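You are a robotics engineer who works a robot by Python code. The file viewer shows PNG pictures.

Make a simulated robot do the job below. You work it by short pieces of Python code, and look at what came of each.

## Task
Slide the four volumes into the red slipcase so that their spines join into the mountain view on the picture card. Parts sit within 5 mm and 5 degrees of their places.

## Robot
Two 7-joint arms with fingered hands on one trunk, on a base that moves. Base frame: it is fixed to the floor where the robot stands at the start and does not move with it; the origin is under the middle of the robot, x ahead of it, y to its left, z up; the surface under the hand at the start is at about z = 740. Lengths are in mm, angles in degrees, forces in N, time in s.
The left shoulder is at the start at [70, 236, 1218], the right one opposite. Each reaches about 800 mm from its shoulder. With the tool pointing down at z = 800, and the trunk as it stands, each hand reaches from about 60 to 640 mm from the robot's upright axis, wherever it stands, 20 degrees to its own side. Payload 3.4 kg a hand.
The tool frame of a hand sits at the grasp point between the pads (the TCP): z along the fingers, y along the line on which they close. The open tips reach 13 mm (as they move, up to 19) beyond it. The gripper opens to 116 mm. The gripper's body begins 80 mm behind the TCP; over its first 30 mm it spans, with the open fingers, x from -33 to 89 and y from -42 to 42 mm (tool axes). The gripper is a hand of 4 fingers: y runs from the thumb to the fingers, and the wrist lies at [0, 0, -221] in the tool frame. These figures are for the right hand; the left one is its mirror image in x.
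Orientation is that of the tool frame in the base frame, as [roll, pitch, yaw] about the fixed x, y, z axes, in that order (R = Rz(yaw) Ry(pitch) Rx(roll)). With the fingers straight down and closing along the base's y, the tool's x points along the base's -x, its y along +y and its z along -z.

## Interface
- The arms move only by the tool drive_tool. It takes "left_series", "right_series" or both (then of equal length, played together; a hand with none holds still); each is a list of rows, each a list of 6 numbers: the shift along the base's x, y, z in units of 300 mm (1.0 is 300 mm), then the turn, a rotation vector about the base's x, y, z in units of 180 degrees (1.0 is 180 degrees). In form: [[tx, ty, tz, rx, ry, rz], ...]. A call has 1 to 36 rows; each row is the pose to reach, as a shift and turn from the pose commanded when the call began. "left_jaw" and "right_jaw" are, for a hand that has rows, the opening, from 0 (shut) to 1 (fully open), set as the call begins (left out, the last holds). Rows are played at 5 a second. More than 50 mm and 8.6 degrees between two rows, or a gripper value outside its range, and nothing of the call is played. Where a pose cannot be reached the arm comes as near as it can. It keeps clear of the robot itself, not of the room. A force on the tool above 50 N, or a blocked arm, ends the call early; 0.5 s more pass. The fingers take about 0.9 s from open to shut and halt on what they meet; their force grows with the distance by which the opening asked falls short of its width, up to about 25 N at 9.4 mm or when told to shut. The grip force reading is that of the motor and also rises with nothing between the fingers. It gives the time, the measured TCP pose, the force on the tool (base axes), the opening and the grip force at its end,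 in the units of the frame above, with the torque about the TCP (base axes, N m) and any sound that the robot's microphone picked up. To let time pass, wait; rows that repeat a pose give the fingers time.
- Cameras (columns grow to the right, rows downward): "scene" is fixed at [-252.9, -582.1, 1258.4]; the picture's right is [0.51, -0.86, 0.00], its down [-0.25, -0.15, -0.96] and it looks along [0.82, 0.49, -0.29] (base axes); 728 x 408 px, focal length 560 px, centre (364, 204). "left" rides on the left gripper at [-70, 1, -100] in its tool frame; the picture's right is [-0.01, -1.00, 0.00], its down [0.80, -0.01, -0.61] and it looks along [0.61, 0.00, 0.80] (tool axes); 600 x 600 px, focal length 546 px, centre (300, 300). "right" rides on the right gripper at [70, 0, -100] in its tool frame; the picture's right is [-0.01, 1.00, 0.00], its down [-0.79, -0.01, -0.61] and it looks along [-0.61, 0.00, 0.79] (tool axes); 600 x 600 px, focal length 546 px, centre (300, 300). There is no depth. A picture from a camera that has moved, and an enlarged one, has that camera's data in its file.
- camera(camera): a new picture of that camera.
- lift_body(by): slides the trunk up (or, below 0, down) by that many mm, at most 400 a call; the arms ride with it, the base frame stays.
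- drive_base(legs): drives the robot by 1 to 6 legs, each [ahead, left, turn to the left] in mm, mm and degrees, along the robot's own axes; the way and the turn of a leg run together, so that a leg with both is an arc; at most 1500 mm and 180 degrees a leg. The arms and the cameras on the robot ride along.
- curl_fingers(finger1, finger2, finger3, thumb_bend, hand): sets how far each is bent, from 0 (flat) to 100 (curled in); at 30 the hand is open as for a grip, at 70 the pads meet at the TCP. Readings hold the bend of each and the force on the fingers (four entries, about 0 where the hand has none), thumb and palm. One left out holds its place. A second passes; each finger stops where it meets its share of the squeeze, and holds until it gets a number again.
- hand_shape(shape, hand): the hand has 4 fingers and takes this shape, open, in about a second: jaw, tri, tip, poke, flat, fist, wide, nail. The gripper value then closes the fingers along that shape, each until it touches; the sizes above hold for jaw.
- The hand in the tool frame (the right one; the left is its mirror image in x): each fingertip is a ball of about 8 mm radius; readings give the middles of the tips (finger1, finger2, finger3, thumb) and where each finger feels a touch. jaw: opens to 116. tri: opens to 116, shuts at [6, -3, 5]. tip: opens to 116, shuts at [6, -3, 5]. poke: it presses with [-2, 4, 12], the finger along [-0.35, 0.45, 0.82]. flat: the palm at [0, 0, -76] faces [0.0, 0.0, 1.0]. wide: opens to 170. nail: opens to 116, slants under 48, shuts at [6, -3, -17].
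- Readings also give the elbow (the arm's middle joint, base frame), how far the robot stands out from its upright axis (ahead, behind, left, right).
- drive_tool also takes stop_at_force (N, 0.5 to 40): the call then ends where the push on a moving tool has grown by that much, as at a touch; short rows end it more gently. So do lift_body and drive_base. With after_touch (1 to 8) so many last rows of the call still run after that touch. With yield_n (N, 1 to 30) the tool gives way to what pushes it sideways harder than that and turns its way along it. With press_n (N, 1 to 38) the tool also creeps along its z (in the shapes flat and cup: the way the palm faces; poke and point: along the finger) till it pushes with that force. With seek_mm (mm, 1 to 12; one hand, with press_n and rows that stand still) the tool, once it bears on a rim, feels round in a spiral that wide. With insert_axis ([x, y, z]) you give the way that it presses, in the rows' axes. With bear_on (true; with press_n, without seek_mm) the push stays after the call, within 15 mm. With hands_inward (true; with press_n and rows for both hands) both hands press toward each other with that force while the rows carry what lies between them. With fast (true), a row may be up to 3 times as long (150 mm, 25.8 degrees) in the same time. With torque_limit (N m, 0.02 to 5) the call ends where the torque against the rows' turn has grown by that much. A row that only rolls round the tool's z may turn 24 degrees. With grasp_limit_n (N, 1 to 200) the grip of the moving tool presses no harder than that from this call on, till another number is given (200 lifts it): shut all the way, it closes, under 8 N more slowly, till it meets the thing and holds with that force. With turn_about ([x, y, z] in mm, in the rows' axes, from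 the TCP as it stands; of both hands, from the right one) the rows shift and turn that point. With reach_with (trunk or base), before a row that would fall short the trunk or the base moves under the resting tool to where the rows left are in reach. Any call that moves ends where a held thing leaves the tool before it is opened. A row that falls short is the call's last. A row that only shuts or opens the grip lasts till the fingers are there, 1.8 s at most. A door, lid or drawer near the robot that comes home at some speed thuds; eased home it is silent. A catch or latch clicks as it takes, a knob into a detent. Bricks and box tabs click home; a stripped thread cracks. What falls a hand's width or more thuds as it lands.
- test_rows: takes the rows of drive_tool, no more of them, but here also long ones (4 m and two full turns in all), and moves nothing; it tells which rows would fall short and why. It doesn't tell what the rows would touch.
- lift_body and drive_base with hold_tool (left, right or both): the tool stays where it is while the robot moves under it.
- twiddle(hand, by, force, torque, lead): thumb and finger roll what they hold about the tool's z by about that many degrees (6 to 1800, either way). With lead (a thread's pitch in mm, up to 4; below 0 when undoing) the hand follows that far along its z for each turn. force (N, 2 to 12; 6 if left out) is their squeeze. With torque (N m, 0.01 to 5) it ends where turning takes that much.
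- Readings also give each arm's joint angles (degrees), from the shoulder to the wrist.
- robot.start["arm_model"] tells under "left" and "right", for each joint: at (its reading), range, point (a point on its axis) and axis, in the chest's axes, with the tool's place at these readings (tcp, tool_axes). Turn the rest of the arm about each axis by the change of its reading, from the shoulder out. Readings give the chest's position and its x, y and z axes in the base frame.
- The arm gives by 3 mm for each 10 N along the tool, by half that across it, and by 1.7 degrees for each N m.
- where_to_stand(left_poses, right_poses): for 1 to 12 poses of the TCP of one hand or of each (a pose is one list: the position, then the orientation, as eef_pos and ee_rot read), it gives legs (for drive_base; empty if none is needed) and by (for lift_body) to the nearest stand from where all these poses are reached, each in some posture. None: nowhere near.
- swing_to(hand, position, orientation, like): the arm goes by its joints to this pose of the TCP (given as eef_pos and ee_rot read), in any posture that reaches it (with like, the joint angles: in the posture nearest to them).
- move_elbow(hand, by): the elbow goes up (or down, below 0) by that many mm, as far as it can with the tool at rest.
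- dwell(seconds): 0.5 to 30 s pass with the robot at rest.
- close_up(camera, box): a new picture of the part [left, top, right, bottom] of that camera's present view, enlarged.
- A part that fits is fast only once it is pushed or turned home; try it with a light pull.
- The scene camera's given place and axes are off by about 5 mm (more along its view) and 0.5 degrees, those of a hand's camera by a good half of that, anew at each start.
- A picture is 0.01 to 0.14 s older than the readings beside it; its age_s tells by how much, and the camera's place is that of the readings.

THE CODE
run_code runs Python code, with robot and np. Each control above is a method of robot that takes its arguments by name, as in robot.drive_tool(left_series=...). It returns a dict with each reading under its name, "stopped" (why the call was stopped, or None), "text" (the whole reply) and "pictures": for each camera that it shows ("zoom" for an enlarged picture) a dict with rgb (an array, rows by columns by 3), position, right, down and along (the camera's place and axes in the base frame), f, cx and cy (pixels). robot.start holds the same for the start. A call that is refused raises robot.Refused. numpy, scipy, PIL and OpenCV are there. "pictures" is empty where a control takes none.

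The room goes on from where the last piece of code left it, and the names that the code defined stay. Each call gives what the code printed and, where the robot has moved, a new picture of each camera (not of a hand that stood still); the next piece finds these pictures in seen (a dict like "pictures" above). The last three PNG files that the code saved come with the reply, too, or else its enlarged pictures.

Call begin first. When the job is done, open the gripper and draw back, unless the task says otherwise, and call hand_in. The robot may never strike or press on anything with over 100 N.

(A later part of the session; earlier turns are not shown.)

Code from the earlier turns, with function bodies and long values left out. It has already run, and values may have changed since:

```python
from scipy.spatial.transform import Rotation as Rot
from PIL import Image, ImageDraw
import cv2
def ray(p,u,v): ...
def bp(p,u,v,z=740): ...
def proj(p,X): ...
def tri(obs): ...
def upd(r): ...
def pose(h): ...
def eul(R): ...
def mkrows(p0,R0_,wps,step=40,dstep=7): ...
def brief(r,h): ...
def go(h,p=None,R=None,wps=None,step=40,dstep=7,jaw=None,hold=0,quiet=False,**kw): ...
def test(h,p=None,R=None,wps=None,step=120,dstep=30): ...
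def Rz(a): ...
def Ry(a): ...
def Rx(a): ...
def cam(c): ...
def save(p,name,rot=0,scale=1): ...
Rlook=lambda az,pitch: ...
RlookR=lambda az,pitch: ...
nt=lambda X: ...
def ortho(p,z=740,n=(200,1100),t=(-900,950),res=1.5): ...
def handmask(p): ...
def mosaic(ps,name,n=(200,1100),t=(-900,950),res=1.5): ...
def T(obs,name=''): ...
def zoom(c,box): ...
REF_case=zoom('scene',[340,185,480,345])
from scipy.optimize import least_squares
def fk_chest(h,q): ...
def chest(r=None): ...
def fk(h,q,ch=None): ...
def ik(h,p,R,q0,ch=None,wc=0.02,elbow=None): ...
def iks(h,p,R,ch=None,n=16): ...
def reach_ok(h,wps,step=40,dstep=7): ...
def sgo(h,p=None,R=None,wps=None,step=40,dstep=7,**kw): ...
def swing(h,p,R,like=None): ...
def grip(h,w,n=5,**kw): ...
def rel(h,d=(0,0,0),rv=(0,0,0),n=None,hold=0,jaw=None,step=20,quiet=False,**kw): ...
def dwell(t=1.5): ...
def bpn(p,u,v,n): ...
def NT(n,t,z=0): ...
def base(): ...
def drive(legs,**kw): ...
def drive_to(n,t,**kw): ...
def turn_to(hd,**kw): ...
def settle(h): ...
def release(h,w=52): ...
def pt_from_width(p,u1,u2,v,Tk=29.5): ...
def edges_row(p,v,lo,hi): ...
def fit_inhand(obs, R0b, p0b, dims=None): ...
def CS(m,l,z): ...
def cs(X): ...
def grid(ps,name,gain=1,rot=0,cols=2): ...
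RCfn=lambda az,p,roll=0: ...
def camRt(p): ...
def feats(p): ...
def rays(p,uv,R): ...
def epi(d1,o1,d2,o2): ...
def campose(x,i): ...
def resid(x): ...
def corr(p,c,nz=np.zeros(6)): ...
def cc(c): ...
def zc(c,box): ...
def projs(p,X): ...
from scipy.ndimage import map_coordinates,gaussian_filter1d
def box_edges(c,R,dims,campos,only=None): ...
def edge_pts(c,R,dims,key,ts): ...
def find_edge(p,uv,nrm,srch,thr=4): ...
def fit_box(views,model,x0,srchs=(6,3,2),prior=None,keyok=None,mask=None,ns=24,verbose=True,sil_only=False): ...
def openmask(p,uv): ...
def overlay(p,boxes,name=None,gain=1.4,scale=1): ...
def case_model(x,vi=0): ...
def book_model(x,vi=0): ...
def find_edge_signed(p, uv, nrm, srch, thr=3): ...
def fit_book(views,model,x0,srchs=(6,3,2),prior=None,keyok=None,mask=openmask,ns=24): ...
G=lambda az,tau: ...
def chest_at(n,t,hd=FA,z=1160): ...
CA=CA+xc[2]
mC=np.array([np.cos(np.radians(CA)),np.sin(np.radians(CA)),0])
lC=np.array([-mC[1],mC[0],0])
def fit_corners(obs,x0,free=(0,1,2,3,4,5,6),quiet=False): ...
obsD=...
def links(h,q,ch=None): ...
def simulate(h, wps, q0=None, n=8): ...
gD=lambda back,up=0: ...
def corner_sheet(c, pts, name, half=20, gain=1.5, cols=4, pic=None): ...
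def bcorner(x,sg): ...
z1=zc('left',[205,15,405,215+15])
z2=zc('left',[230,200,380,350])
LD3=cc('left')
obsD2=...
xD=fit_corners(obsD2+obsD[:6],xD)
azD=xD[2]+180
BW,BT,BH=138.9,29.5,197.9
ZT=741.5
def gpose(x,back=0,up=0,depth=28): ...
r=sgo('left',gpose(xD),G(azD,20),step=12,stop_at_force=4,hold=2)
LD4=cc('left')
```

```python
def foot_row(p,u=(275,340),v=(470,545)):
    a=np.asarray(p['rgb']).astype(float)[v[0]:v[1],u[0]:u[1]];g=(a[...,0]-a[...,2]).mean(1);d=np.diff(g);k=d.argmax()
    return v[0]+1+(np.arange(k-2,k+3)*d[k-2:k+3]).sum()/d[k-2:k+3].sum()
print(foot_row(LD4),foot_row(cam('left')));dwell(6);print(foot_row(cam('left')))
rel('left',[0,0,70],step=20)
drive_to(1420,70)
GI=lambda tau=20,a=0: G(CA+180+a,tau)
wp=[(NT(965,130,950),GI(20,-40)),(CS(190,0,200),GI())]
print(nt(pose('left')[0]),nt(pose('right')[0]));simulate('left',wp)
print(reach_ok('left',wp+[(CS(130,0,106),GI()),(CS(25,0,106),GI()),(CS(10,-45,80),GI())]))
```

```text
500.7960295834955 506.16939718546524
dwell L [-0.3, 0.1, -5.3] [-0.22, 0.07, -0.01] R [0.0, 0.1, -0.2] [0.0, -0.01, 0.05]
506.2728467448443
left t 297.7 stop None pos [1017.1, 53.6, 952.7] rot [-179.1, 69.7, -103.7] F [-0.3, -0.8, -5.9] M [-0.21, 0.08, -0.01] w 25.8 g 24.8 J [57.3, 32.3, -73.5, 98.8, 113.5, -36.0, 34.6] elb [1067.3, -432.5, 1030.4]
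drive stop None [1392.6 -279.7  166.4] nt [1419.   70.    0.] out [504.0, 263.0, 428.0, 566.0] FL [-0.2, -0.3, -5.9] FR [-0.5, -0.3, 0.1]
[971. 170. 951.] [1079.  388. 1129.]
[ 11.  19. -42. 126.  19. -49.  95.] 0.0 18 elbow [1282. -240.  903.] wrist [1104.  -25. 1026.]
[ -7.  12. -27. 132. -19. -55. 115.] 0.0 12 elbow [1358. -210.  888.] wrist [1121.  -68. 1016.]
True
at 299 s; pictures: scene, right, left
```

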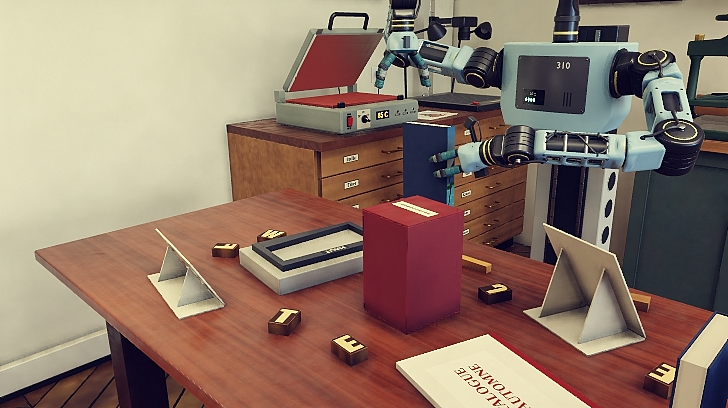

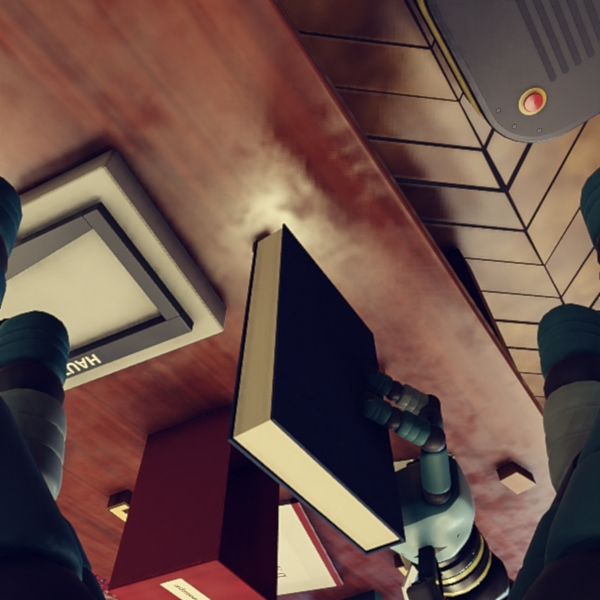

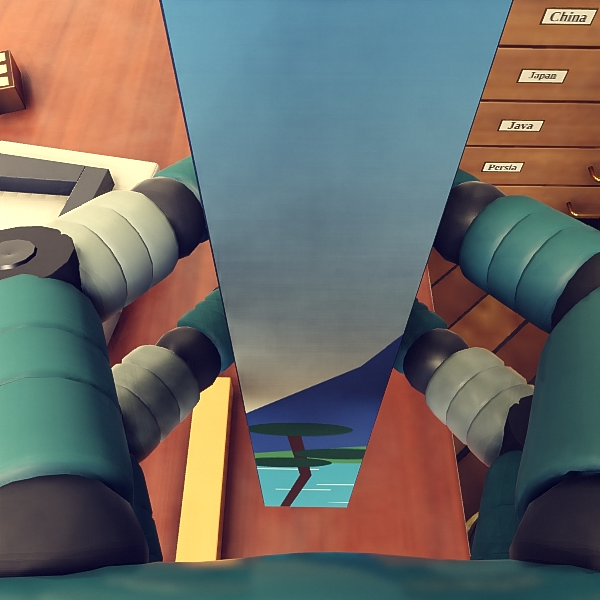

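```python
go('left',wps=[(NT(965,130,950),GI(19,-40)),(CS(165,0,170),GI(19))],step=25,dstep=5,hold=2)
OBS1=(CS(135,200,150),RlookR(CA+180+54,33))
wp=[(CS(200,300,330),RlookR(CA+180+54,10)),OBS1]
simulate('right',wp);print(reach_ok('right',wp))
```

```text
left t 304.0 stop None pos [855.0, -250.6, 911.4] rot [-179.0, 70.7, -21.2] F [-0.5, -0.1, -5.2] M [-0.08, -0.23, 0.0] w 25.7 g 24.6 J [10.5, 32.2, -43.8, 124.2, -22.0, -57.1, 145.5] elb [1175.6, -602.5, 925.1]
[115.  57. -96. 111. -73.  90. 100.] 0.0 25 elbow [1185.  516. 1230.] wrist [ 995.  285. 1288.]
[  67.   50.  -78.  108. -113.   57.  104.] 0.0 36 elbow [1160.  495. 1087.] wrist [ 974.  254. 1076.]
True
at 304 s; pictures: scene, left
```

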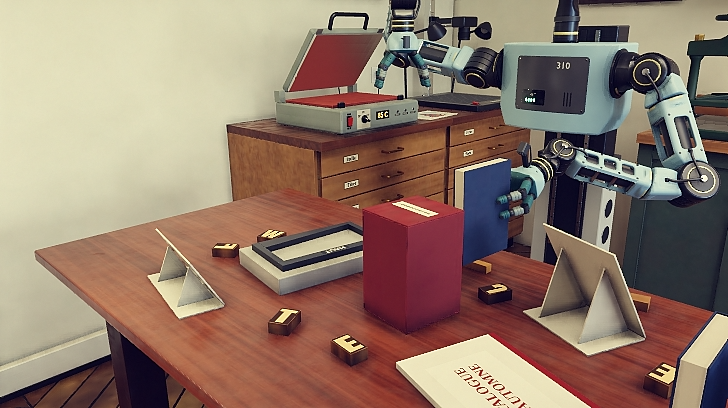

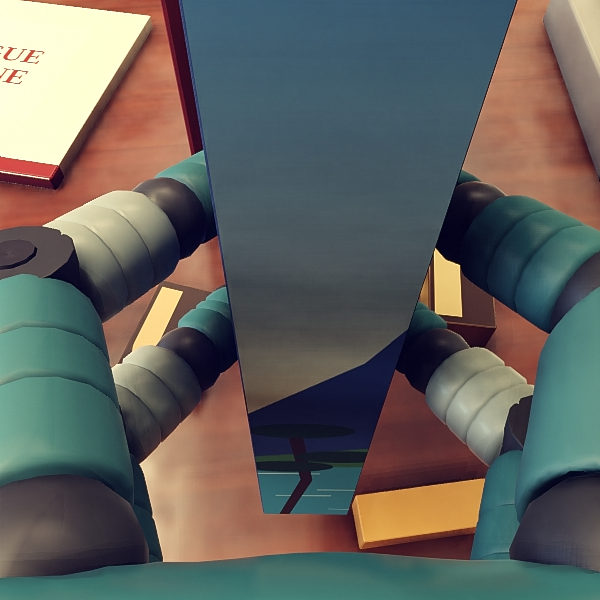

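```python
print(foot_row(cam('left')))
go('right',wps=wp,step=30,dstep=6,hold=2)
print(foot_row(cam('left')))
O1=cc('right');save(O1,'a.png',180)
ZS=zoom('scene',[340,185,480,345])
d=np.abs(np.asarray(ZS['rgb']).astype(float)-np.asarray(REF_case['rgb']).astype(float)).mean(-1)
Image.fromarray(np.clip(d*4,0,255).astype(np.uint8)).save('b.png')
```

```text
514.113124656782
right t 308.1 stop None pos [902.4, -56.6, 889.2] rot [-180.0, 32.7, 31.8] F [-1.0, -0.5, 0.6] M [-0.01, -0.02, 0.04] w 114.3 g 0.1 J [98.5, 48.1, -114.3, 109.3, -103.1, 40.0, 112.2] elb [1228.1, 195.7, 1175.9]
516.2135070793133
at 308 s; pictures: scene, right, a.png, b.png
```

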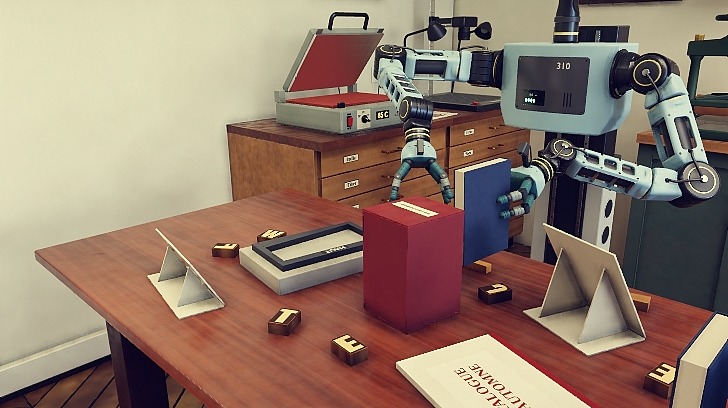

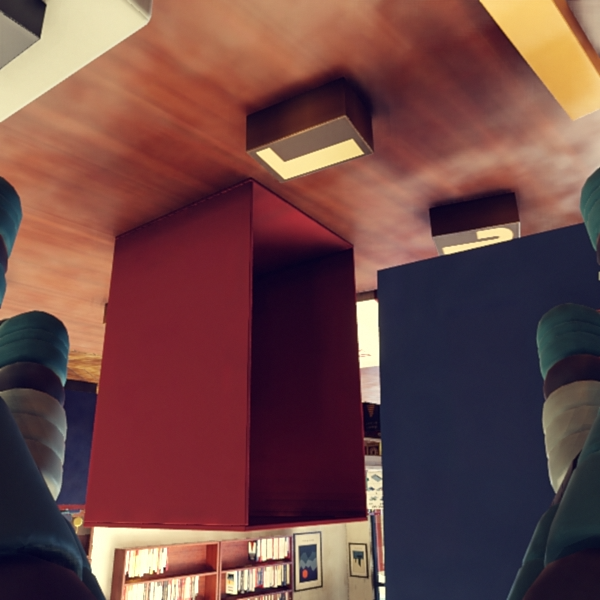

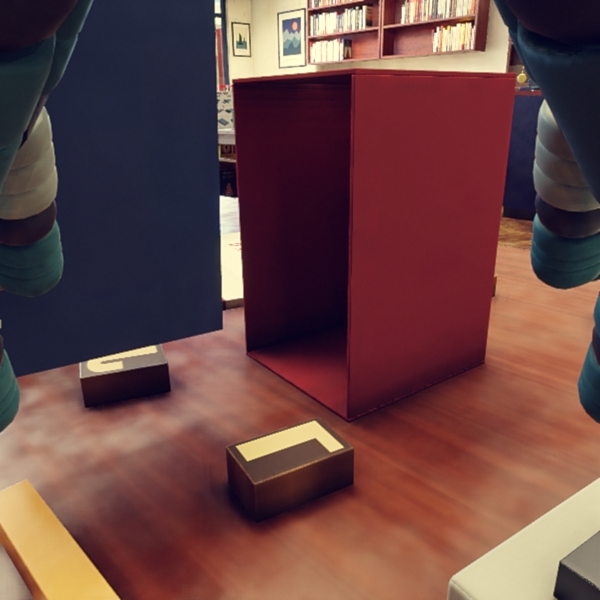

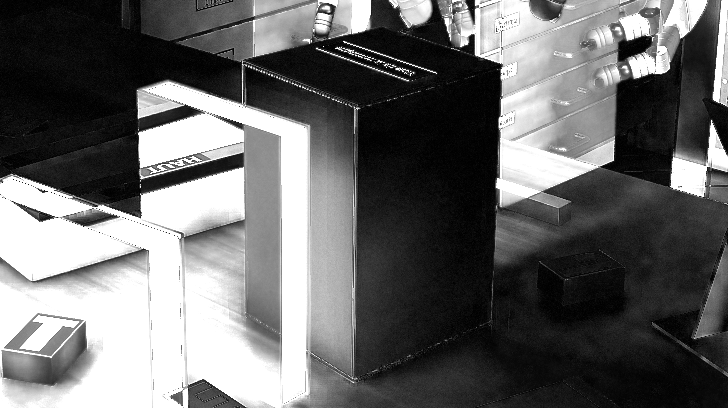

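```python
for i in range(3):
    r=dwell(2);print(r['t'],foot_row(cam('left')),r['left_finger forces'],r['left_fingertips'],r['left_width'],r['left_grasp_force'],r['left_bend'])
print(r['text'])
```

```text
dwell L [0.0, 0.3, -5.3] [-0.12, -0.21, 0.0] R [0.3, 0.3, -0.1] [-0.02, 0.0, 0.01]
310.1 516.1999774419129 [23.0, 25.6, 26.0, 0.0, 22.5, 0.0] [[-18.8, 19.5, 3.9], [18.8, 19.5, 4.1], [19.0, -19.4, 4.6], [-18.5, -20.3, 4.3]] 25.5 24.8 [63.0, 63.0, 62.0, 61.0]
dwell L [-0.3, -0.1, -6.3] [-0.13, -0.18, 0.0] R [0.0, -0.5, 1.2] [-0.02, 0.0, 0.01]
312.1 516.1999488948511 [23.0, 25.6, 26.0, 0.1, 22.5, 0.1] [[-18.8, 19.5, 3.9], [18.8, 19.5, 4.1], [19.0, -19.4, 4.6], [-18.5, -20.3, 4.3]] 25.5 24.9 [63.0, 63.0, 62.0, 61.0]
dwell L [0.5, -0.3, -5.4] [-0.07, -0.2, -0.01] R [0.4, 0.2, -0.2] [0.0, 0.02, -0.01]
314.1 516.7994162907933 [23.0, 25.2, 25.8, 0.0, 22.3, 0.0] [[-18.8, 19.5, 3.9], [18.8, 19.5, 4.1], [19.0, -19.4, 4.6], [-18.5, -20.3, 4.3]] 25.5 25.1 [63.0, 63.0, 62.0, 61.0]
t: 314.1
left_eef_pos: [855.8, -252.0, 910.4]
left_ee_rot: [179.6, 70.6, -22.7]
left_wrist_force: [0.5, -0.3, -5.4]
left_mean force: [0.07, -0.03, -5.7]
left_moment: [-0.07, -0.2, -0.01]
left_width: 25.5
left_grasp_force: 25.1
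left_shape: jaw
left_bend: [63.0, 63.0, 62.0, 61.0]
left_finger forces: [23.0, 25.2, 25.8, 0.0, 22.3, 0.0]
left_fingertips: [[-18.8, 19.5, 3.9], [18.8, 19.5, 4.1], [19.0, -19.4, 4.6], [-18.5, -20.3, 4.3]]
left_touch: [[-19.1, 13.7, 4.0], [18.9, 13.7, 4.7], [19.1, -15.4, 4.3], [-18.1, -15.1, 4.3]]
left_joint angles: [10.6, 32.4, -43.8, 124.5, -21.9, -57.6, 145.0]
left_elbow: [1174.0, -603.4, 924.2]
right_eef_pos: [902.4, -56.5, 889.3]
right_ee_rot: [-180.0, 32.7, 31.8]
right_wrist_force: [0.4, 0.2, -0.2]
right_mean force: [-0.21, 0.1, -0.04]
right_moment: [0.0, 0.02, -0.01]
right_width: 114.3
right_grasp_force: 0.0
right_shape: jaw
right_bend: [30.0, 30.0, 30.0, 31.0]
right_finger forces: [0.1, 0.1, 0.0, 0.0, 0.0, 0.0]
right_fingertips: [[19.4, 66.2, 4.6], [-18.7, 66.0, 3.8], [-19.0, -66.2, 4.6], [18.4, -65.5, 3.9]]
right_joint angles: [98.5, 48.1, -114.3, 109.3, -103.2, 40.0, 112.2]
right_elbow: [1228.1, 195.7, 1175.9]
trunk travel left (down, up): [-666.0, 274.0]
robot x, y, heading: [1392.6, -279.8, 166.4]
stands out: [601.0, 263.0, 439.0, 495.0]
chest position: [1388.6, -278.3, 1157.6]
chest axes: [[-0.9722, 0.2343, -0.0032], [-0.2343, -0.9722, 0.0001], [-0.003, 0.0009, 1.0]]
at 314 s; pictures: scene
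```

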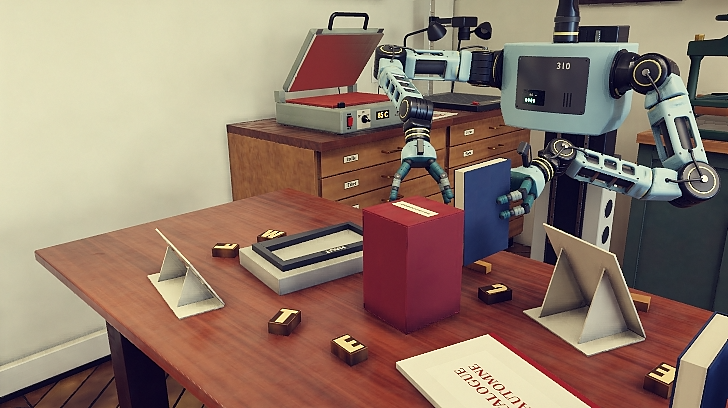

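```python
CD,CW,CH,WT=139.4,127.0,205.4,2.5
ZB=3.4   # slipcase underside in the case frame
def held_model(x):
    # x: m,l,z of the book's front-bottom middle; roll (about m), pitch (about l, + = front up), yaw
    R=Rz(CA)@Rz(x[5])@Ry(x[4])@Rx(x[3]);return CS(*x[:3])+R@np.array([BW/2,0,BH/2]),R,(BW,BT,BH)
def case_m(x): 
    R=Rz(CA+x[3]);return CS(x[0],x[1],ZB+x[2])+R@np.array([-CD/2,0,CH/2]),R,(CD,CW,CH)
def edge_obs(p,model,keys,srch,ns=30,mask=None,thr=3,signed=False):
    c,R,dims=model;ts=np.linspace(-.96,.96,ns);M=[];uc=projs(p,c)
    for key in keys:
        X=edge_pts(c,R,dims,key,ts);dep=(X-p['position'])@p['along'];g=dep>15
        if g.sum()<3: continue
        t=ts[g];uv=projs(p,X[g]);d=uv[-1]-uv[0];n_=np.array([-d[1],d[0]])/np.linalg.norm(d)
        if n_@(uv.mean(0)-uc)<0:n_=-n_
        nrm=np.tile(n_,(len(t),1))
        q,ok=(find_edge_signed if signed else find_edge)(p,uv,nrm,srch,thr)
        if mask: ok&=mask(p,uv)
        if ok.sum()>=3:M.append((key,t[ok],q[ok],nrm[ok]))
    return M
def edge_res(p,model,M):
    c,R,dims=model
    return np.concatenate([((projs(p,edge_pts(c,R,dims,key,t))-q)*nrm).sum(1) for key,t,q,nrm in M]+[np.zeros(0)])
def spine_lines(p):
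    # left camera: outline of the spine = outermost dark-blue border pixels
    a=np.asarray(p['rgb']).astype(float);out=[]
    for side in(-1,1):
        pts=[]
        for v in list(range(6,135,6))+list(range(385,490,5)):
            w=(176-(176-42)*v/505.);cu=336-(336-306)*v/505.;u0=int(cu+side*w);lo,hi=u0-32,u0+32
            row=a[v-1:v+2,lo:hi].mean(0);s_=row[:,0]-row[:,2]*1.0;g=gaussian_filter1d(s_,1,order=1)*side
            k=g.argmax()
            if 0<k<len(g)-1 and g[k]>2: pts.append((v+.5,lo+k+.5+0.5*(g[k-1]-g[k+1])/(g[k-1]-2*g[k]+g[k+1])))
        pts=np.array(pts);best=None
        for i in range(len(pts)):
            for j in range(i+1,len(pts)):
                if pts[j,0]-pts[i,0]<200: continue
                k=(pts[j,1]-pts[i,1])/(pts[j,0]-pts[i,0]);e=np.abs(pts[:,1]-pts[i,1]-k*(pts[:,0]-pts[i,0]))<1.2
                if best is None or e.sum()>best.sum():best=e
        out.append((np.polyfit(pts[best,0],pts[best,1],1),int(best.sum())))
    return out
def spine_pose(p):
    (a,na),(b,nb)=spine_lines(p);vf=foot_row(p)
    top=cs(pt_from_width(p,np.polyval(a,50),np.polyval(b,50),50));bot=cs(pt_from_width(p,np.polyval(a,vf),np.polyval(b,vf),vf))
    d=top-bot;roll=-np.degrees(np.arctan2(d[1],d[2]));pitch=np.degrees(np.arctan2(d[0],d[2]))
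    print('spine: foot',bot,'roll %.2f pitch %.2f'%(roll,pitch),'row %.1f'%vf,na,nb);return bot,roll,pitch
np.set_printoptions(precision=2)
spine_pose(LD4)
Lc=cc('left');bot,ro,pi=spine_pose(Lc)
O1=cc('right')
def onl(p,u,v,l):
    o,d=ray(p,u,v);return cs(o+d*(l-cs(o)[1])/(d@lC))
for uv in[(378,269),(585,222),(386,595)]: print(onl(O1,*uv,bot[1]+14.75))
xk=np.zeros(4)
for sr in(6,3,2):
    M=edge_obs(O1,case_m(xk),[(0,1,-1),(-1,1,0),(0,1,1),(1,-1,0),(1,0,1),(1,0,-1)],sr,mask=openmask)
    xk=least_squares(lambda x:np.r_[edge_res(O1,case_m(x),M),x/[3,3,3,1]],xk,loss='cauchy',f_scale=.5).x
print('case',xk);overlay(O1,[case_m(xk)],'a.png',scale=1.6);
```

```text
spine: foot [201.24 315.66   0.18] roll -0.18 pitch -0.15 row 500.8 41 43
spine: foot [196.84   0.73  69.55] roll -0.49 pitch -2.51 row 516.8 43 43
[60.47 15.48 63.62]
[173.95  15.48  68.41]
[ 52.71  15.48 239.73]
case [ 0.84  1.98 -0.4  -0.23]
at 314 s; pictures: a.png
```

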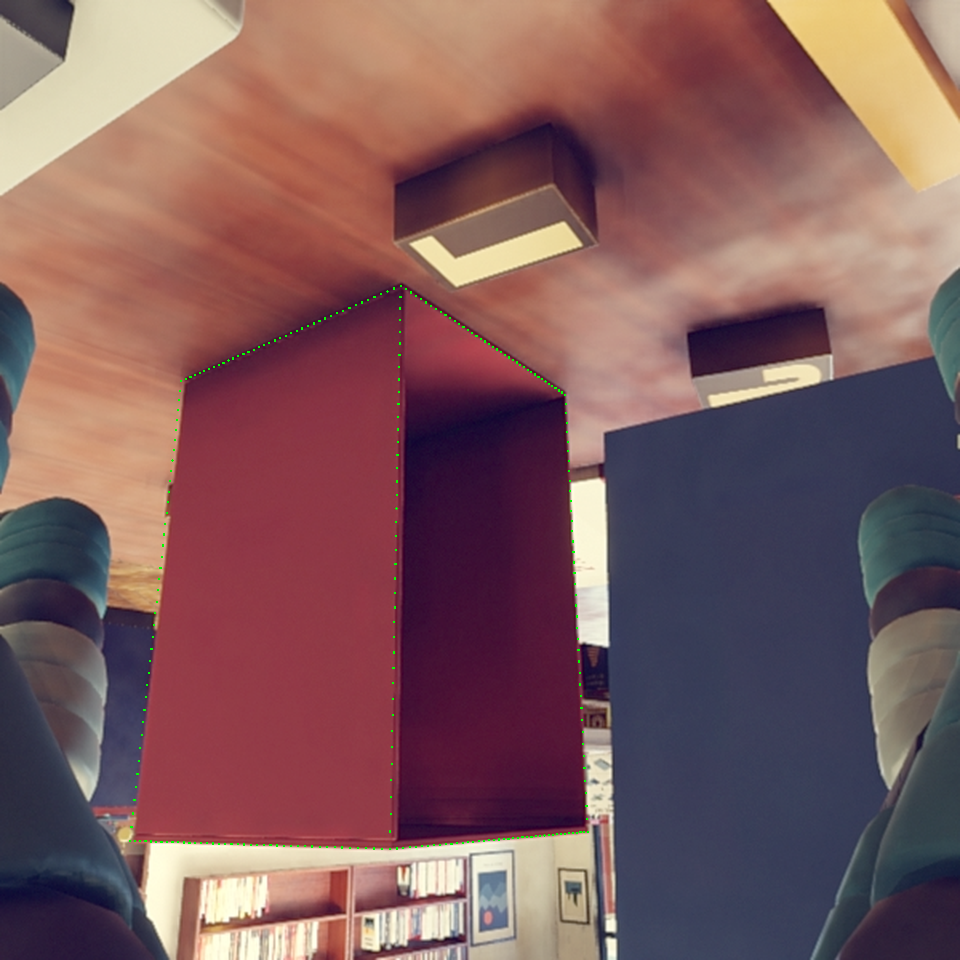

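```python
def cvec(v): return v[0]*mC+v[1]*lC+np.array([0,0,v[2]])
def adjust(foot_now,foot_new,droll=0,dpitch=0,dyaw=0,h='left',**kw):
    rv=cvec([droll,dpitch,dyaw]);Rr=Rot.from_rotvec(np.radians(rv)).as_matrix()
    p=pose(h)[0];pn=CS(*foot_new)+Rr@(p-CS(*foot_now))
    return rel(h,pn-p,rv,**kw)
adjust(bot,[154,2,30],-ro,-pi,step=8,hold=2)
bot,ro,pi=spine_pose(cc('left'))
adjust(bot,[154,2,9],-ro,-pi,step=5,hold=3,stop_at_force=4)
bot,ro,pi=spine_pose(cc('left'))
O1=cc('right');save(O1,'a.png',180)
```

```text
left t 316.9 stop None pos [819.1, -235.5, 871.7] rot [-178.0, 73.2, -20.7] F [-0.3, 0.2, -5.6] M [-0.08, -0.22, 0.02] w 26.1 g 25.0 J [11.6, 26.7, -43.6, 110.5, -28.9, -46.4, 149.8] elb [1175.9, -578.3, 918.9]
spine: foot [153.02   2.31  29.22] roll 0.19 pitch 0.03 row 516.8 37 43
left t 318.6 stop None pos [820.7, -236.7, 852.6] rot [-178.4, 73.4, -20.9] F [0.1, 0.0, -5.8] M [-0.05, -0.19, 0.01] w 26.1 g 24.9 J [8.5, 24.3, -41.8, 107.2, -32.9, -42.4, 150.4] elb [1186.1, -571.2, 908.5]
spine: foot [153.67   4.04   9.61] roll 0.14 pitch 0.16 row 517.1 32 43
at 319 s; pictures: scene, left, a.png
```

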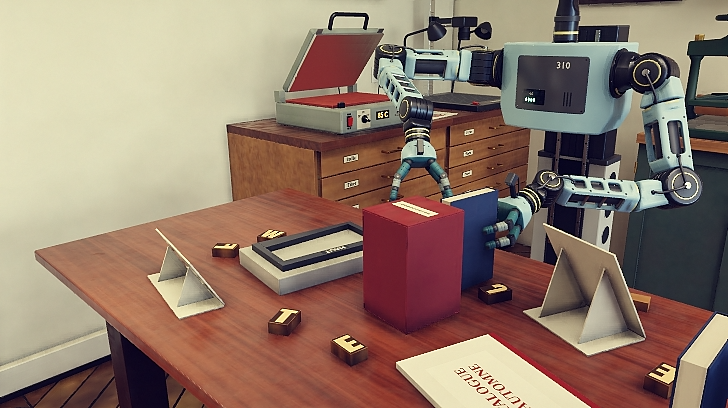

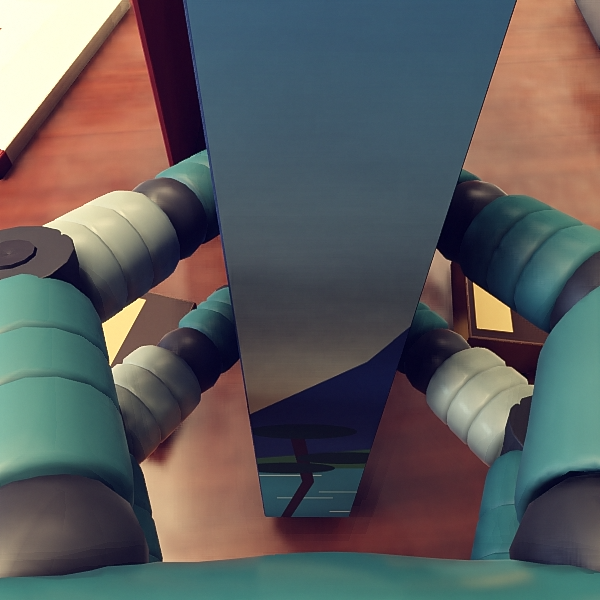

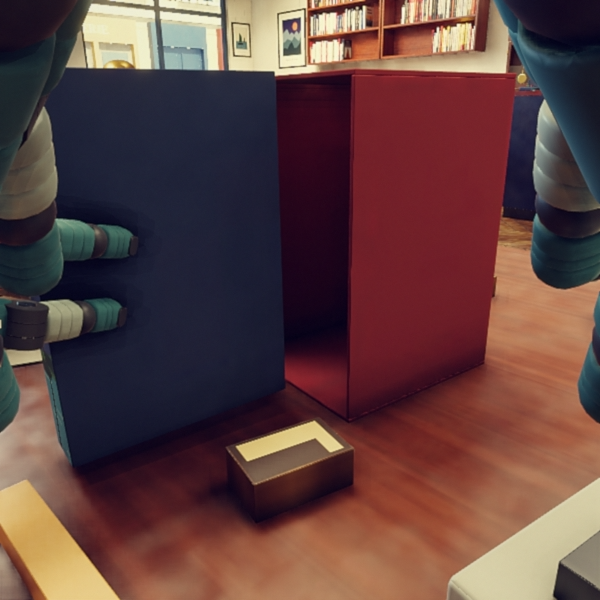

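```python
rel('left',cvec([-9,0,-4.5]),n=5,hold=3,stop_at_force=3)
bot,ro,pi=spine_pose(cc('left'))
def mouth_view(l,name='a.png',gain=1.9):
    p=cc('right');zs=[]
    for zz in(204,3):
        u,v=projs(p,CS(2,l,zz));u=int(np.clip(u,50,550));v=int(np.clip(v,50,550));zs.append(zc('right',[u-50,v-50,u+50,v+50]))
    grid(zs,name,gain,180);return p,zs
O1,ZZ=mouth_view(bot[1]+15)
print(cs(O1['position']))
```

```text
left t 320.4 stop None pos [812.3, -232.9, 846.4] rot [-178.4, 73.4, -20.9] F [0.4, -0.5, -6.1] M [-0.09, -0.2, 0.01] w 26.1 g 25.1 J [9.6, 23.2, -41.6, 104.6, -33.0, -41.1, 150.6] elb [1183.7, -566.4, 906.9]
spine: foot [144.98   2.41   5.79] roll 0.02 pitch 0.15 row 517.2 30 43
[200.66 290.47 191.88]
at 320 s; pictures: scene, left, a.png
```

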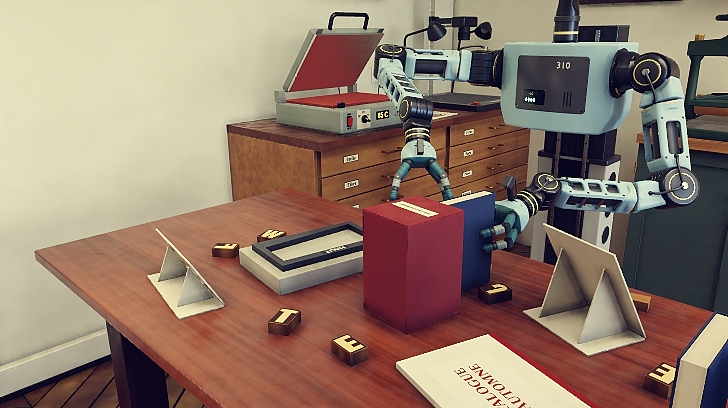

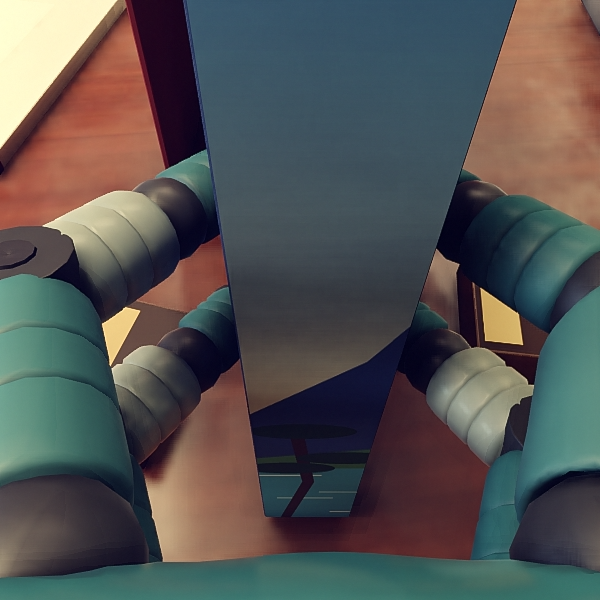

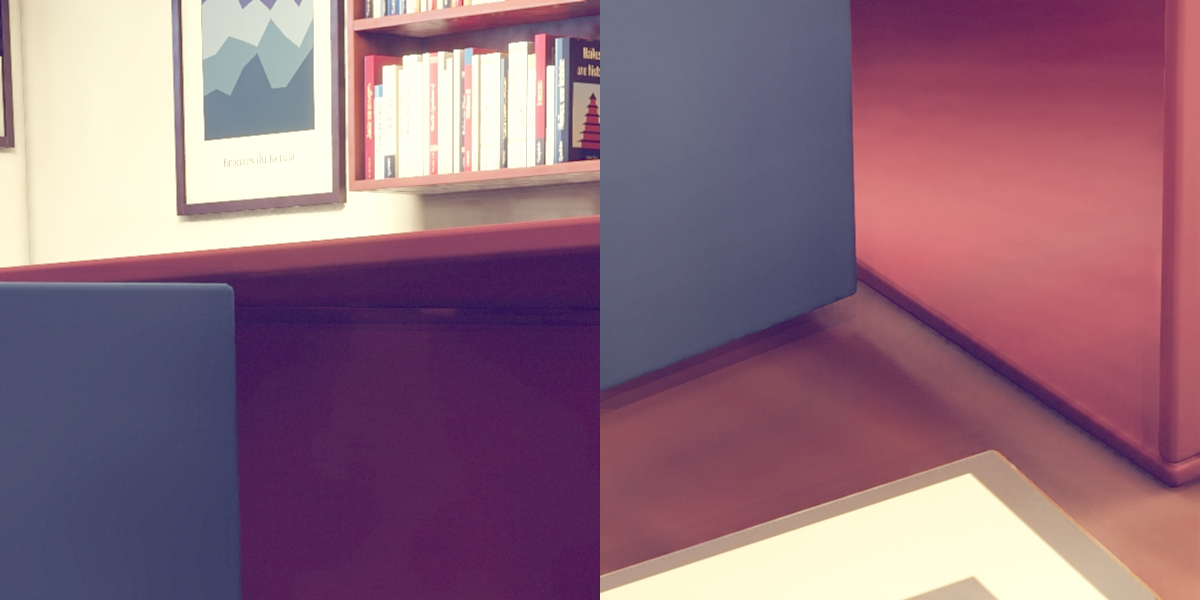

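```python
REF2=zoom('scene',[340,185,480,345])
def case_shift(ref=None):
    ref=ref or REF2;z=zoom('scene',[340,185,480,345]);out=[]
    a=cv2.cvtColor(np.asarray(ref['rgb']).astype(np.uint8),cv2.COLOR_RGB2GRAY).astype(np.float32);b=cv2.cvtColor(np.asarray(z['rgb']).astype(np.uint8),cv2.COLOR_RGB2GRAY).astype(np.float32)
    for (x0,y0,x1,y1) in((312,38,372,62),(385,58,442,84)):
        res=cv2.matchTemplate(b[y0-25:y1+25,x0-25:x1+25],a[y0:y1,x0:x1],cv2.TM_CCOEFF_NORMED);res=cv2.resize(res,None,fx=8,fy=8,interpolation=cv2.INTER_CUBIC)
        _,mx,_,loc=cv2.minMaxLoc(res);du,dv=(np.array(loc)+.5)/8-.5-25
        u,v=(x0+x1)/2,(y0+y1)/2;out.append((cs(bp(z,u+du,v+dv,946))-cs(bp(z,u,v,946)))[:2].round(1).tolist()+[round(mx,2)])
    print('case shift (m,l) at label ends',out);return out
case_shift(REF_case)
rel('left',cvec([-30,0,0]),n=10,hold=3,stop_at_force=3)
bot,ro,pi=spine_pose(cc('left'));case_shift()
O1,ZZ=mouth_view(bot[1]+15)
```

```text
case shift (m,l) at label ends [[1.1, -0.6, 0.94], [1.0, -0.6, 0.95]]
left t 323.7 stop None pos [785.7, -222.2, 847.4] rot [-178.4, 73.4, -21.0] F [0.0, -0.3, -5.3] M [-0.12, -0.23, -0.01] w 26.1 g 25.4 J [14.2, 20.2, -41.3, 98.1, -31.0, -38.9, 149.3] elb [1168.2, -547.1, 908.6]
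spine: foot [115.11   2.46   1.56] roll 0.03 pitch 0.63 row 517.7 43 43
case shift (m,l) at label ends [[0.1, 0.1, 1.0], [-0.1, -0.1, 1.0]]
at 324 s; pictures: scene, left, a.png
```

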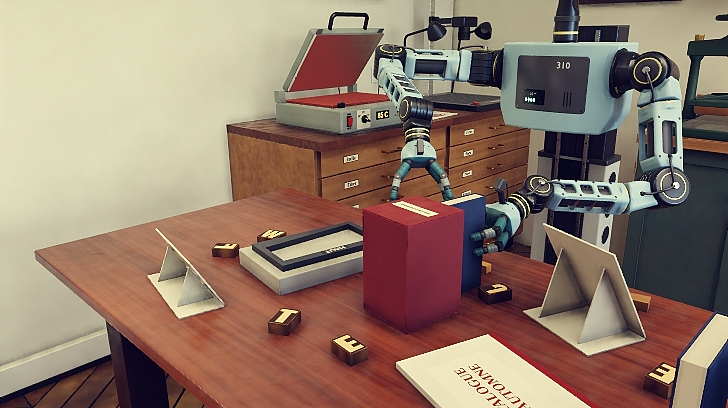

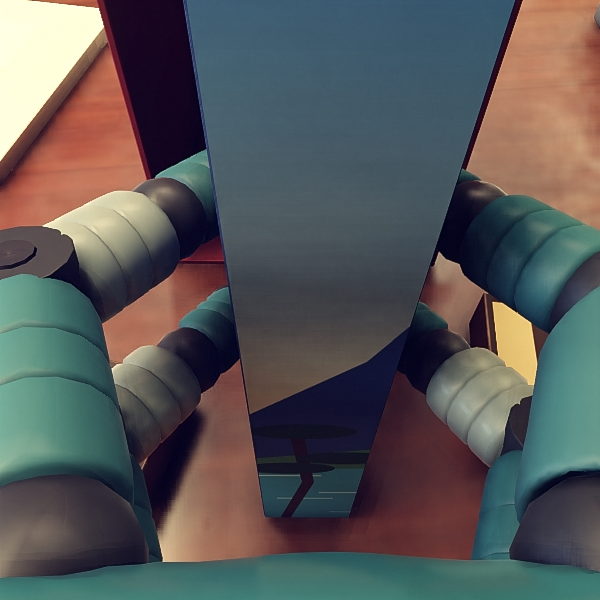

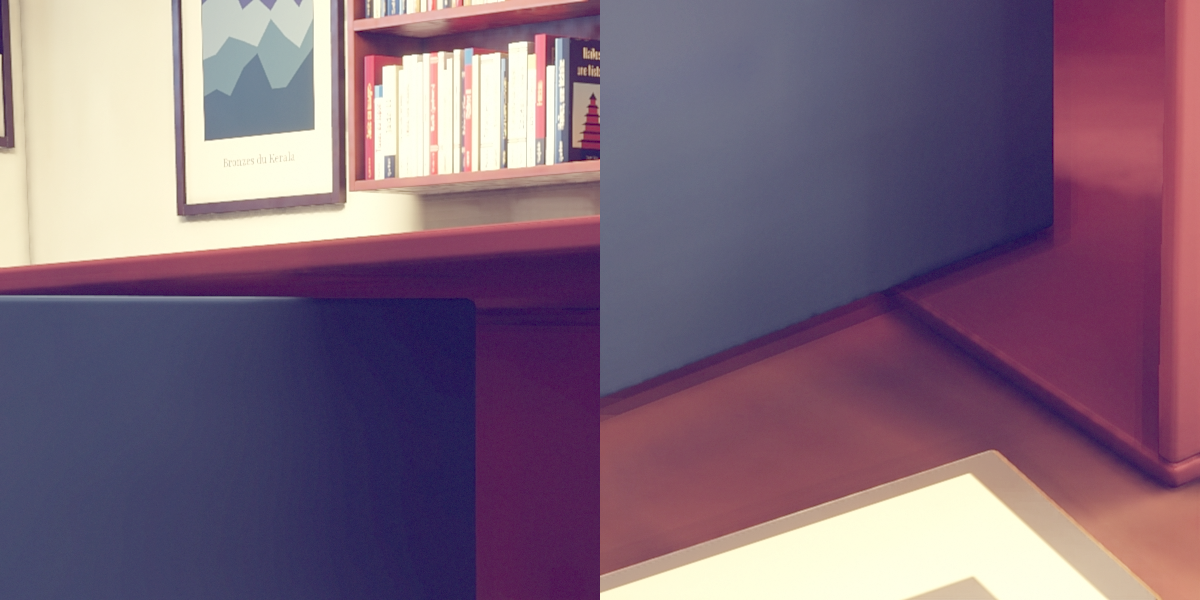

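```python
r=rel('left',cvec([-58,0,0.8]),n=15,hold=3,stop_at_force=3)
print(r['left_mean force'] if 'left_mean force' in r else '')
bot,ro,pi=spine_pose(cc('left'));case_shift()
O1,ZZ=mouth_view(bot[1]+15);save(O1,'b.png',180)
```

```text
left t 327.9 stop None pos [731.1, -199.8, 848.7] rot [-178.6, 73.5, -21.0] F [0.1, 0.2, -5.8] M [-0.12, -0.19, -0.01] w 26.1 g 25.1 J [24.3, 14.9, -42.1, 84.0, -28.1, -34.9, 148.8] elb [1129.3, -514.3, 921.5]
[-0.11, -0.19, -5.75]
spine: foot [58.18  2.    6.58] roll 0.06 pitch -0.00 row 518.0 43 43
case shift (m,l) at label ends [[0.1, 0.1, 1.0], [-0.1, -0.1, 1.0]]
at 328 s; pictures: scene, left, a.png, b.png
```

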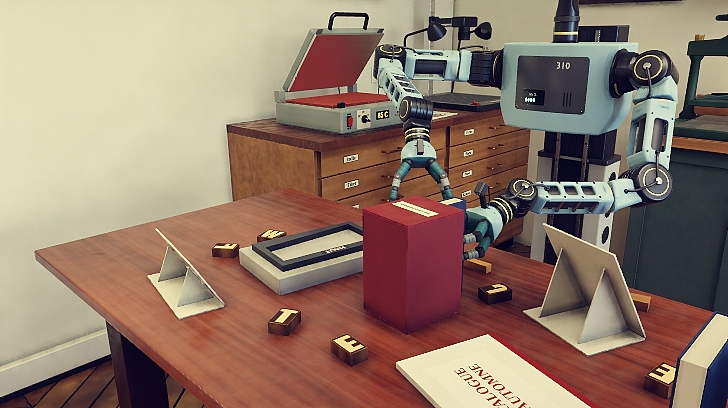

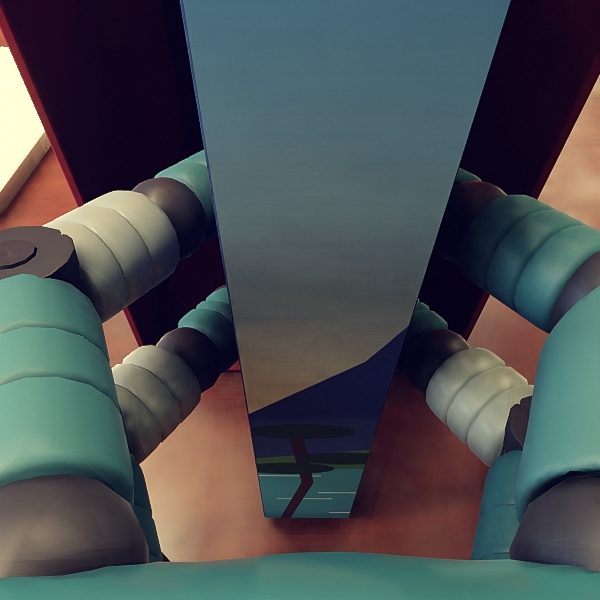

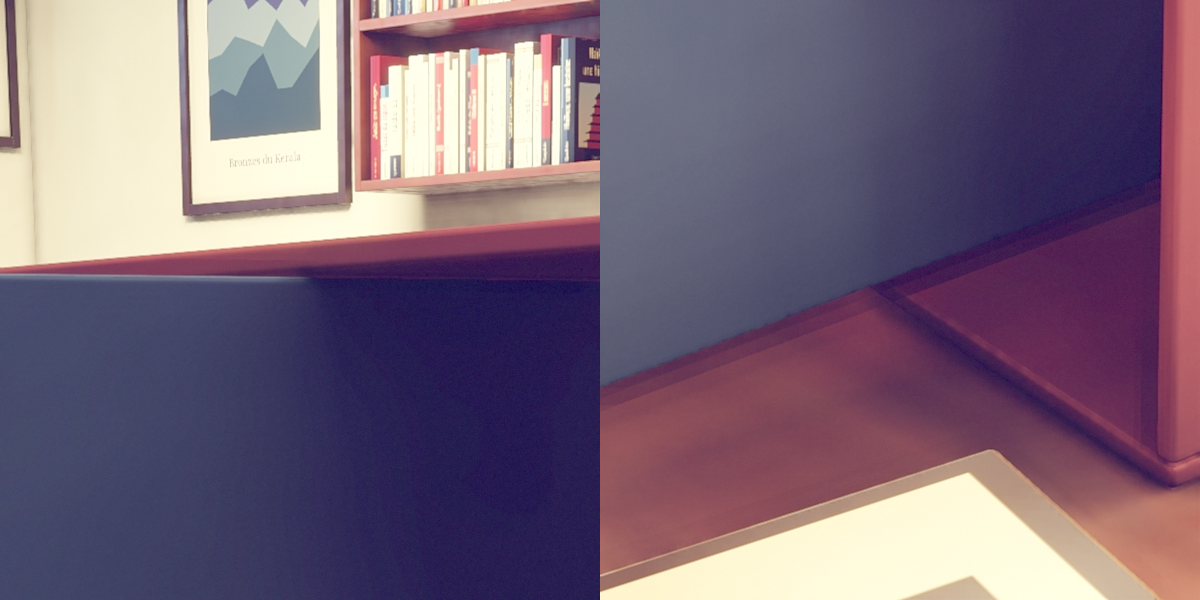

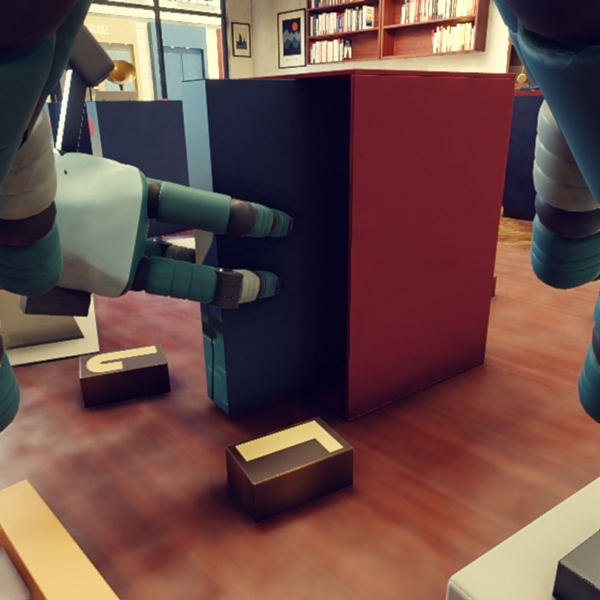

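```python
def fit_case_single(p,x0=None,keys=[(0,1,-1),(-1,1,0),(0,1,1),(1,0,1)]):
    xk=np.zeros(4) if x0 is None else np.array(x0,float)
    for sr in(5,3,2):
        M=edge_obs(p,case_m(xk),keys,sr,mask=openmask)
        xk=least_squares(lambda x:np.r_[edge_res(p,case_m(x),M),x/[3,3,3,1]],xk,loss='cauchy',f_scale=.5).x
    return xk
zb=zc('right',[230,150,400,320]);save(zb,'a.png',0)
grid([zb],'a.png',1.9,0)
print(zb['f'],zb['cx'],zb['cy'])
def onz(p,u,v,z): return cs(bp(p,u,v,740+z))
# from the last enlarged picture
for uv in[(600,214),(320,318),(40,422)]: print('book bottom',onz(ZZ[1],*uv,6))
for uv in[(300,310),(30,135)]: print('lip top',onz(ZZ[1],*uv,3.5))
```

```text
1927.6 247.1 529.4
book bottom [42.44 17.62  6.  ]
book bottom [ 4.52 17.6   6.  ]
book bottom [-38.1   17.57   6.  ]
lip top [ 1.16 16.89  3.5 ]
lip top [ 0.88 64.48  3.5 ]
at 328 s; pictures: a.png
```

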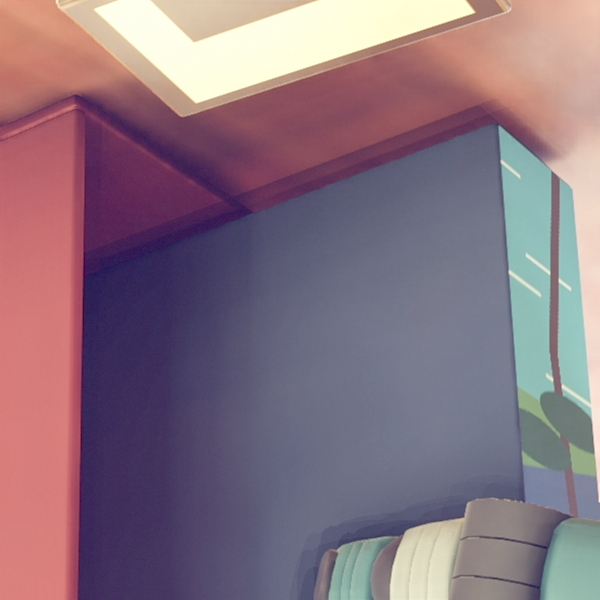

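```python
r=rel('left',cvec([-1,-44,-0.8]),n=15,hold=3,stop_at_force=2.5)
bot,ro,pi=spine_pose(cc('left'));sh=case_shift()
O1,ZZ=mouth_view(bot[1]+15);save(O1,'b.png',180)
```

```text
left t 331.7 stop None pos [715.0, -239.1, 847.1] rot [-178.6, 73.5, -21.0] F [0.1, -0.4, -5.9] M [-0.1, -0.23, -0.01] w 26.1 g 25.1 J [24.1, 20.3, -40.0, 84.9, -23.0, -31.3, 147.1] elb [1126.0, -541.5, 926.5]
spine: foot [ 56.73 -40.79   7.14] roll 0.36 pitch -0.21 row 518.1 43 43
case shift (m,l) at label ends [[0.1, 0.1, 1.0], [-0.1, -0.1, 1.0]]
at 332 s; pictures: scene, left, a.png, b.png
```

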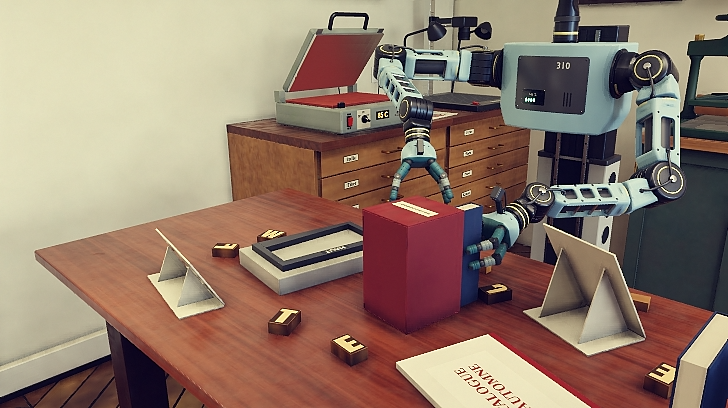

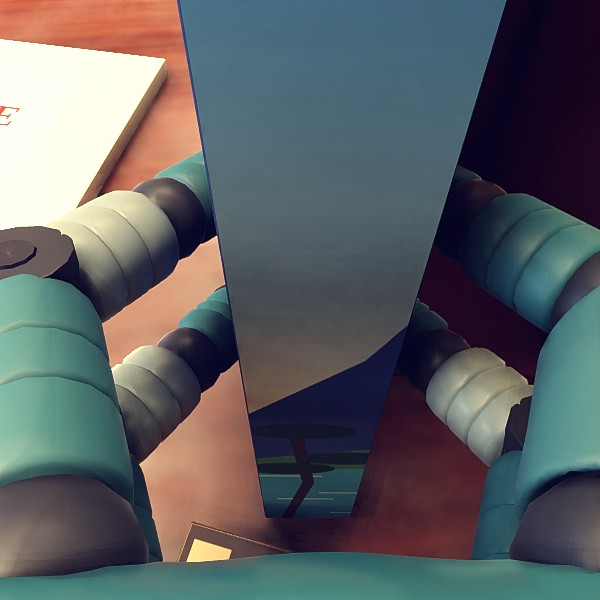

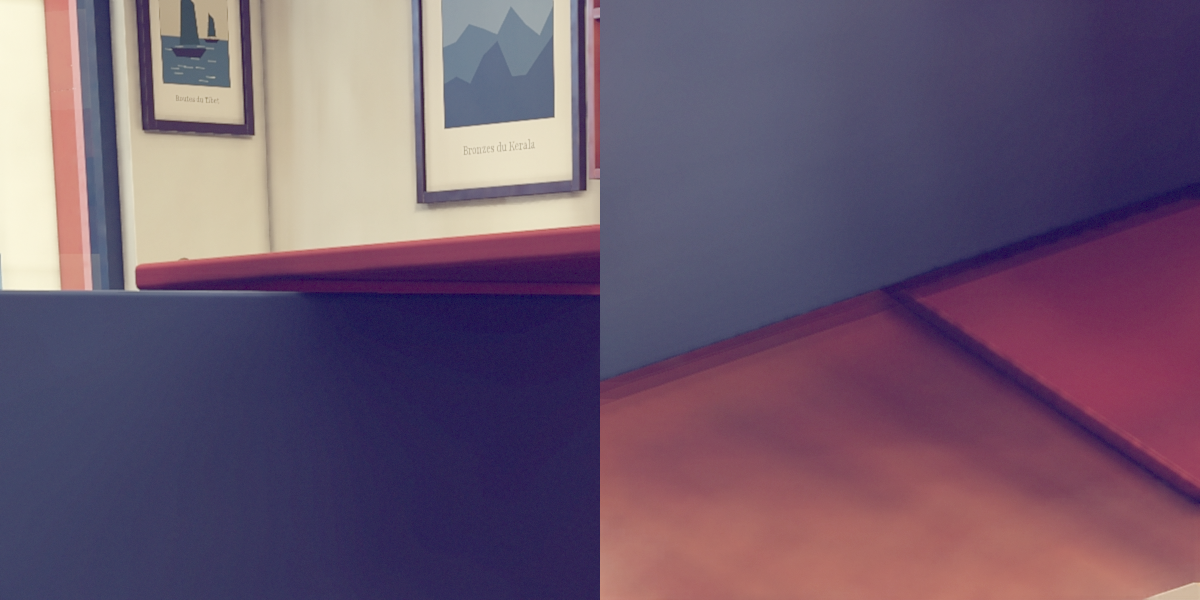

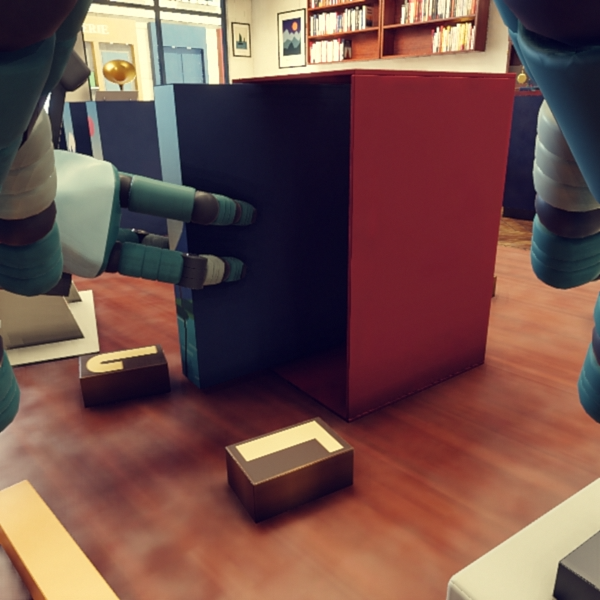

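```python
rel('left',cvec([0,0,0]),cvec([-0.2,0,0]),n=1,hold=2,quiet=True)
def to_touch(sgn,maxn=9,stepmm=0.7,thr=0.3):
    s0=np.array(case_shift())[:,:2]
    for i in range(maxn):
        r=rel('left',cvec([0,sgn*stepmm,0]),n=1,hold=3,quiet=True)
        sh=np.array(case_shift())[:,:2]-s0;F=np.array(r.get('left_mean force',r['left_wrist_force']))
        print(i,'tcp',cs(pose('left')[0]),'F m,l,z',np.round([F@mC,F@lC,F[2]],2))
        if np.abs(sh).max()>thr or -sgn*(F@lC)>1.5: break
to_touch(-1)
bot,ro,pi=spine_pose(cc('left'))
```

```text
case shift (m,l) at label ends [[0.1, 0.1, 1.0], [-0.1, -0.1, 1.0]]
case shift (m,l) at label ends [[0.1, 0.1, 1.0], [-0.1, -0.1, 1.0]]
0 tcp [ 30.41 -42.54 107.3 ] F m,l,z [-0.2   0.14 -5.61]
case shift (m,l) at label ends [[0.1, 0.1, 1.0], [-0.1, -0.1, 1.0]]
1 tcp [ 29.63 -44.06 107.4 ] F m,l,z [ 0.16 -0.18 -5.87]
case shift (m,l) at label ends [[0.1, 0.1, 1.0], [-0.1, -0.1, 1.0]]
2 tcp [ 30.31 -45.18 108.1 ] F m,l,z [ 0.07  0.18 -5.62]
case shift (m,l) at label ends [[0.1, 0.1, 1.0], [-0.1, -0.1, 1.0]]
3 tcp [ 30.31 -45.18 108.1 ] F m,l,z [ 0.09 -0.14 -5.58]
case shift (m,l) at label ends [[0.1, 0.1, 1.0], [-0.1, -0.1, 1.0]]
4 tcp [ 29.86 -45.15 107.2 ] F m,l,z [-0.14 -0.   -5.85]
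case shift (m,l) at label ends [[0.1, 0.1, 1.0], [-0.1, -0.1, 1.0]]
5 tcp [ 29.93 -46.1  107.5 ] F m,l,z [ 0.06  0.36 -5.53]
case shift (m,l) at label ends [[0.3, -0.0, 0.98], [0.0, -0.2, 0.99]]
6 tcp [ 29.13 -47.83 106.3 ] F m,l,z [-0.2   0.51 -5.21]
case shift (m,l) at label ends [[0.4, -0.1, 0.98], [0.1, -0.2, 0.99]]
7 tcp [ 29.21 -48.02 106.2 ] F m,l,z [-0.07  0.75 -5.19]
spine: foot [ 56.67 -45.78   4.79] roll 0.02 pitch -0.34 row 518.2 43 43
at 340 s; pictures: scene, left, 337_zoom.png, 339_zoom.png, 341_zoom.png
```

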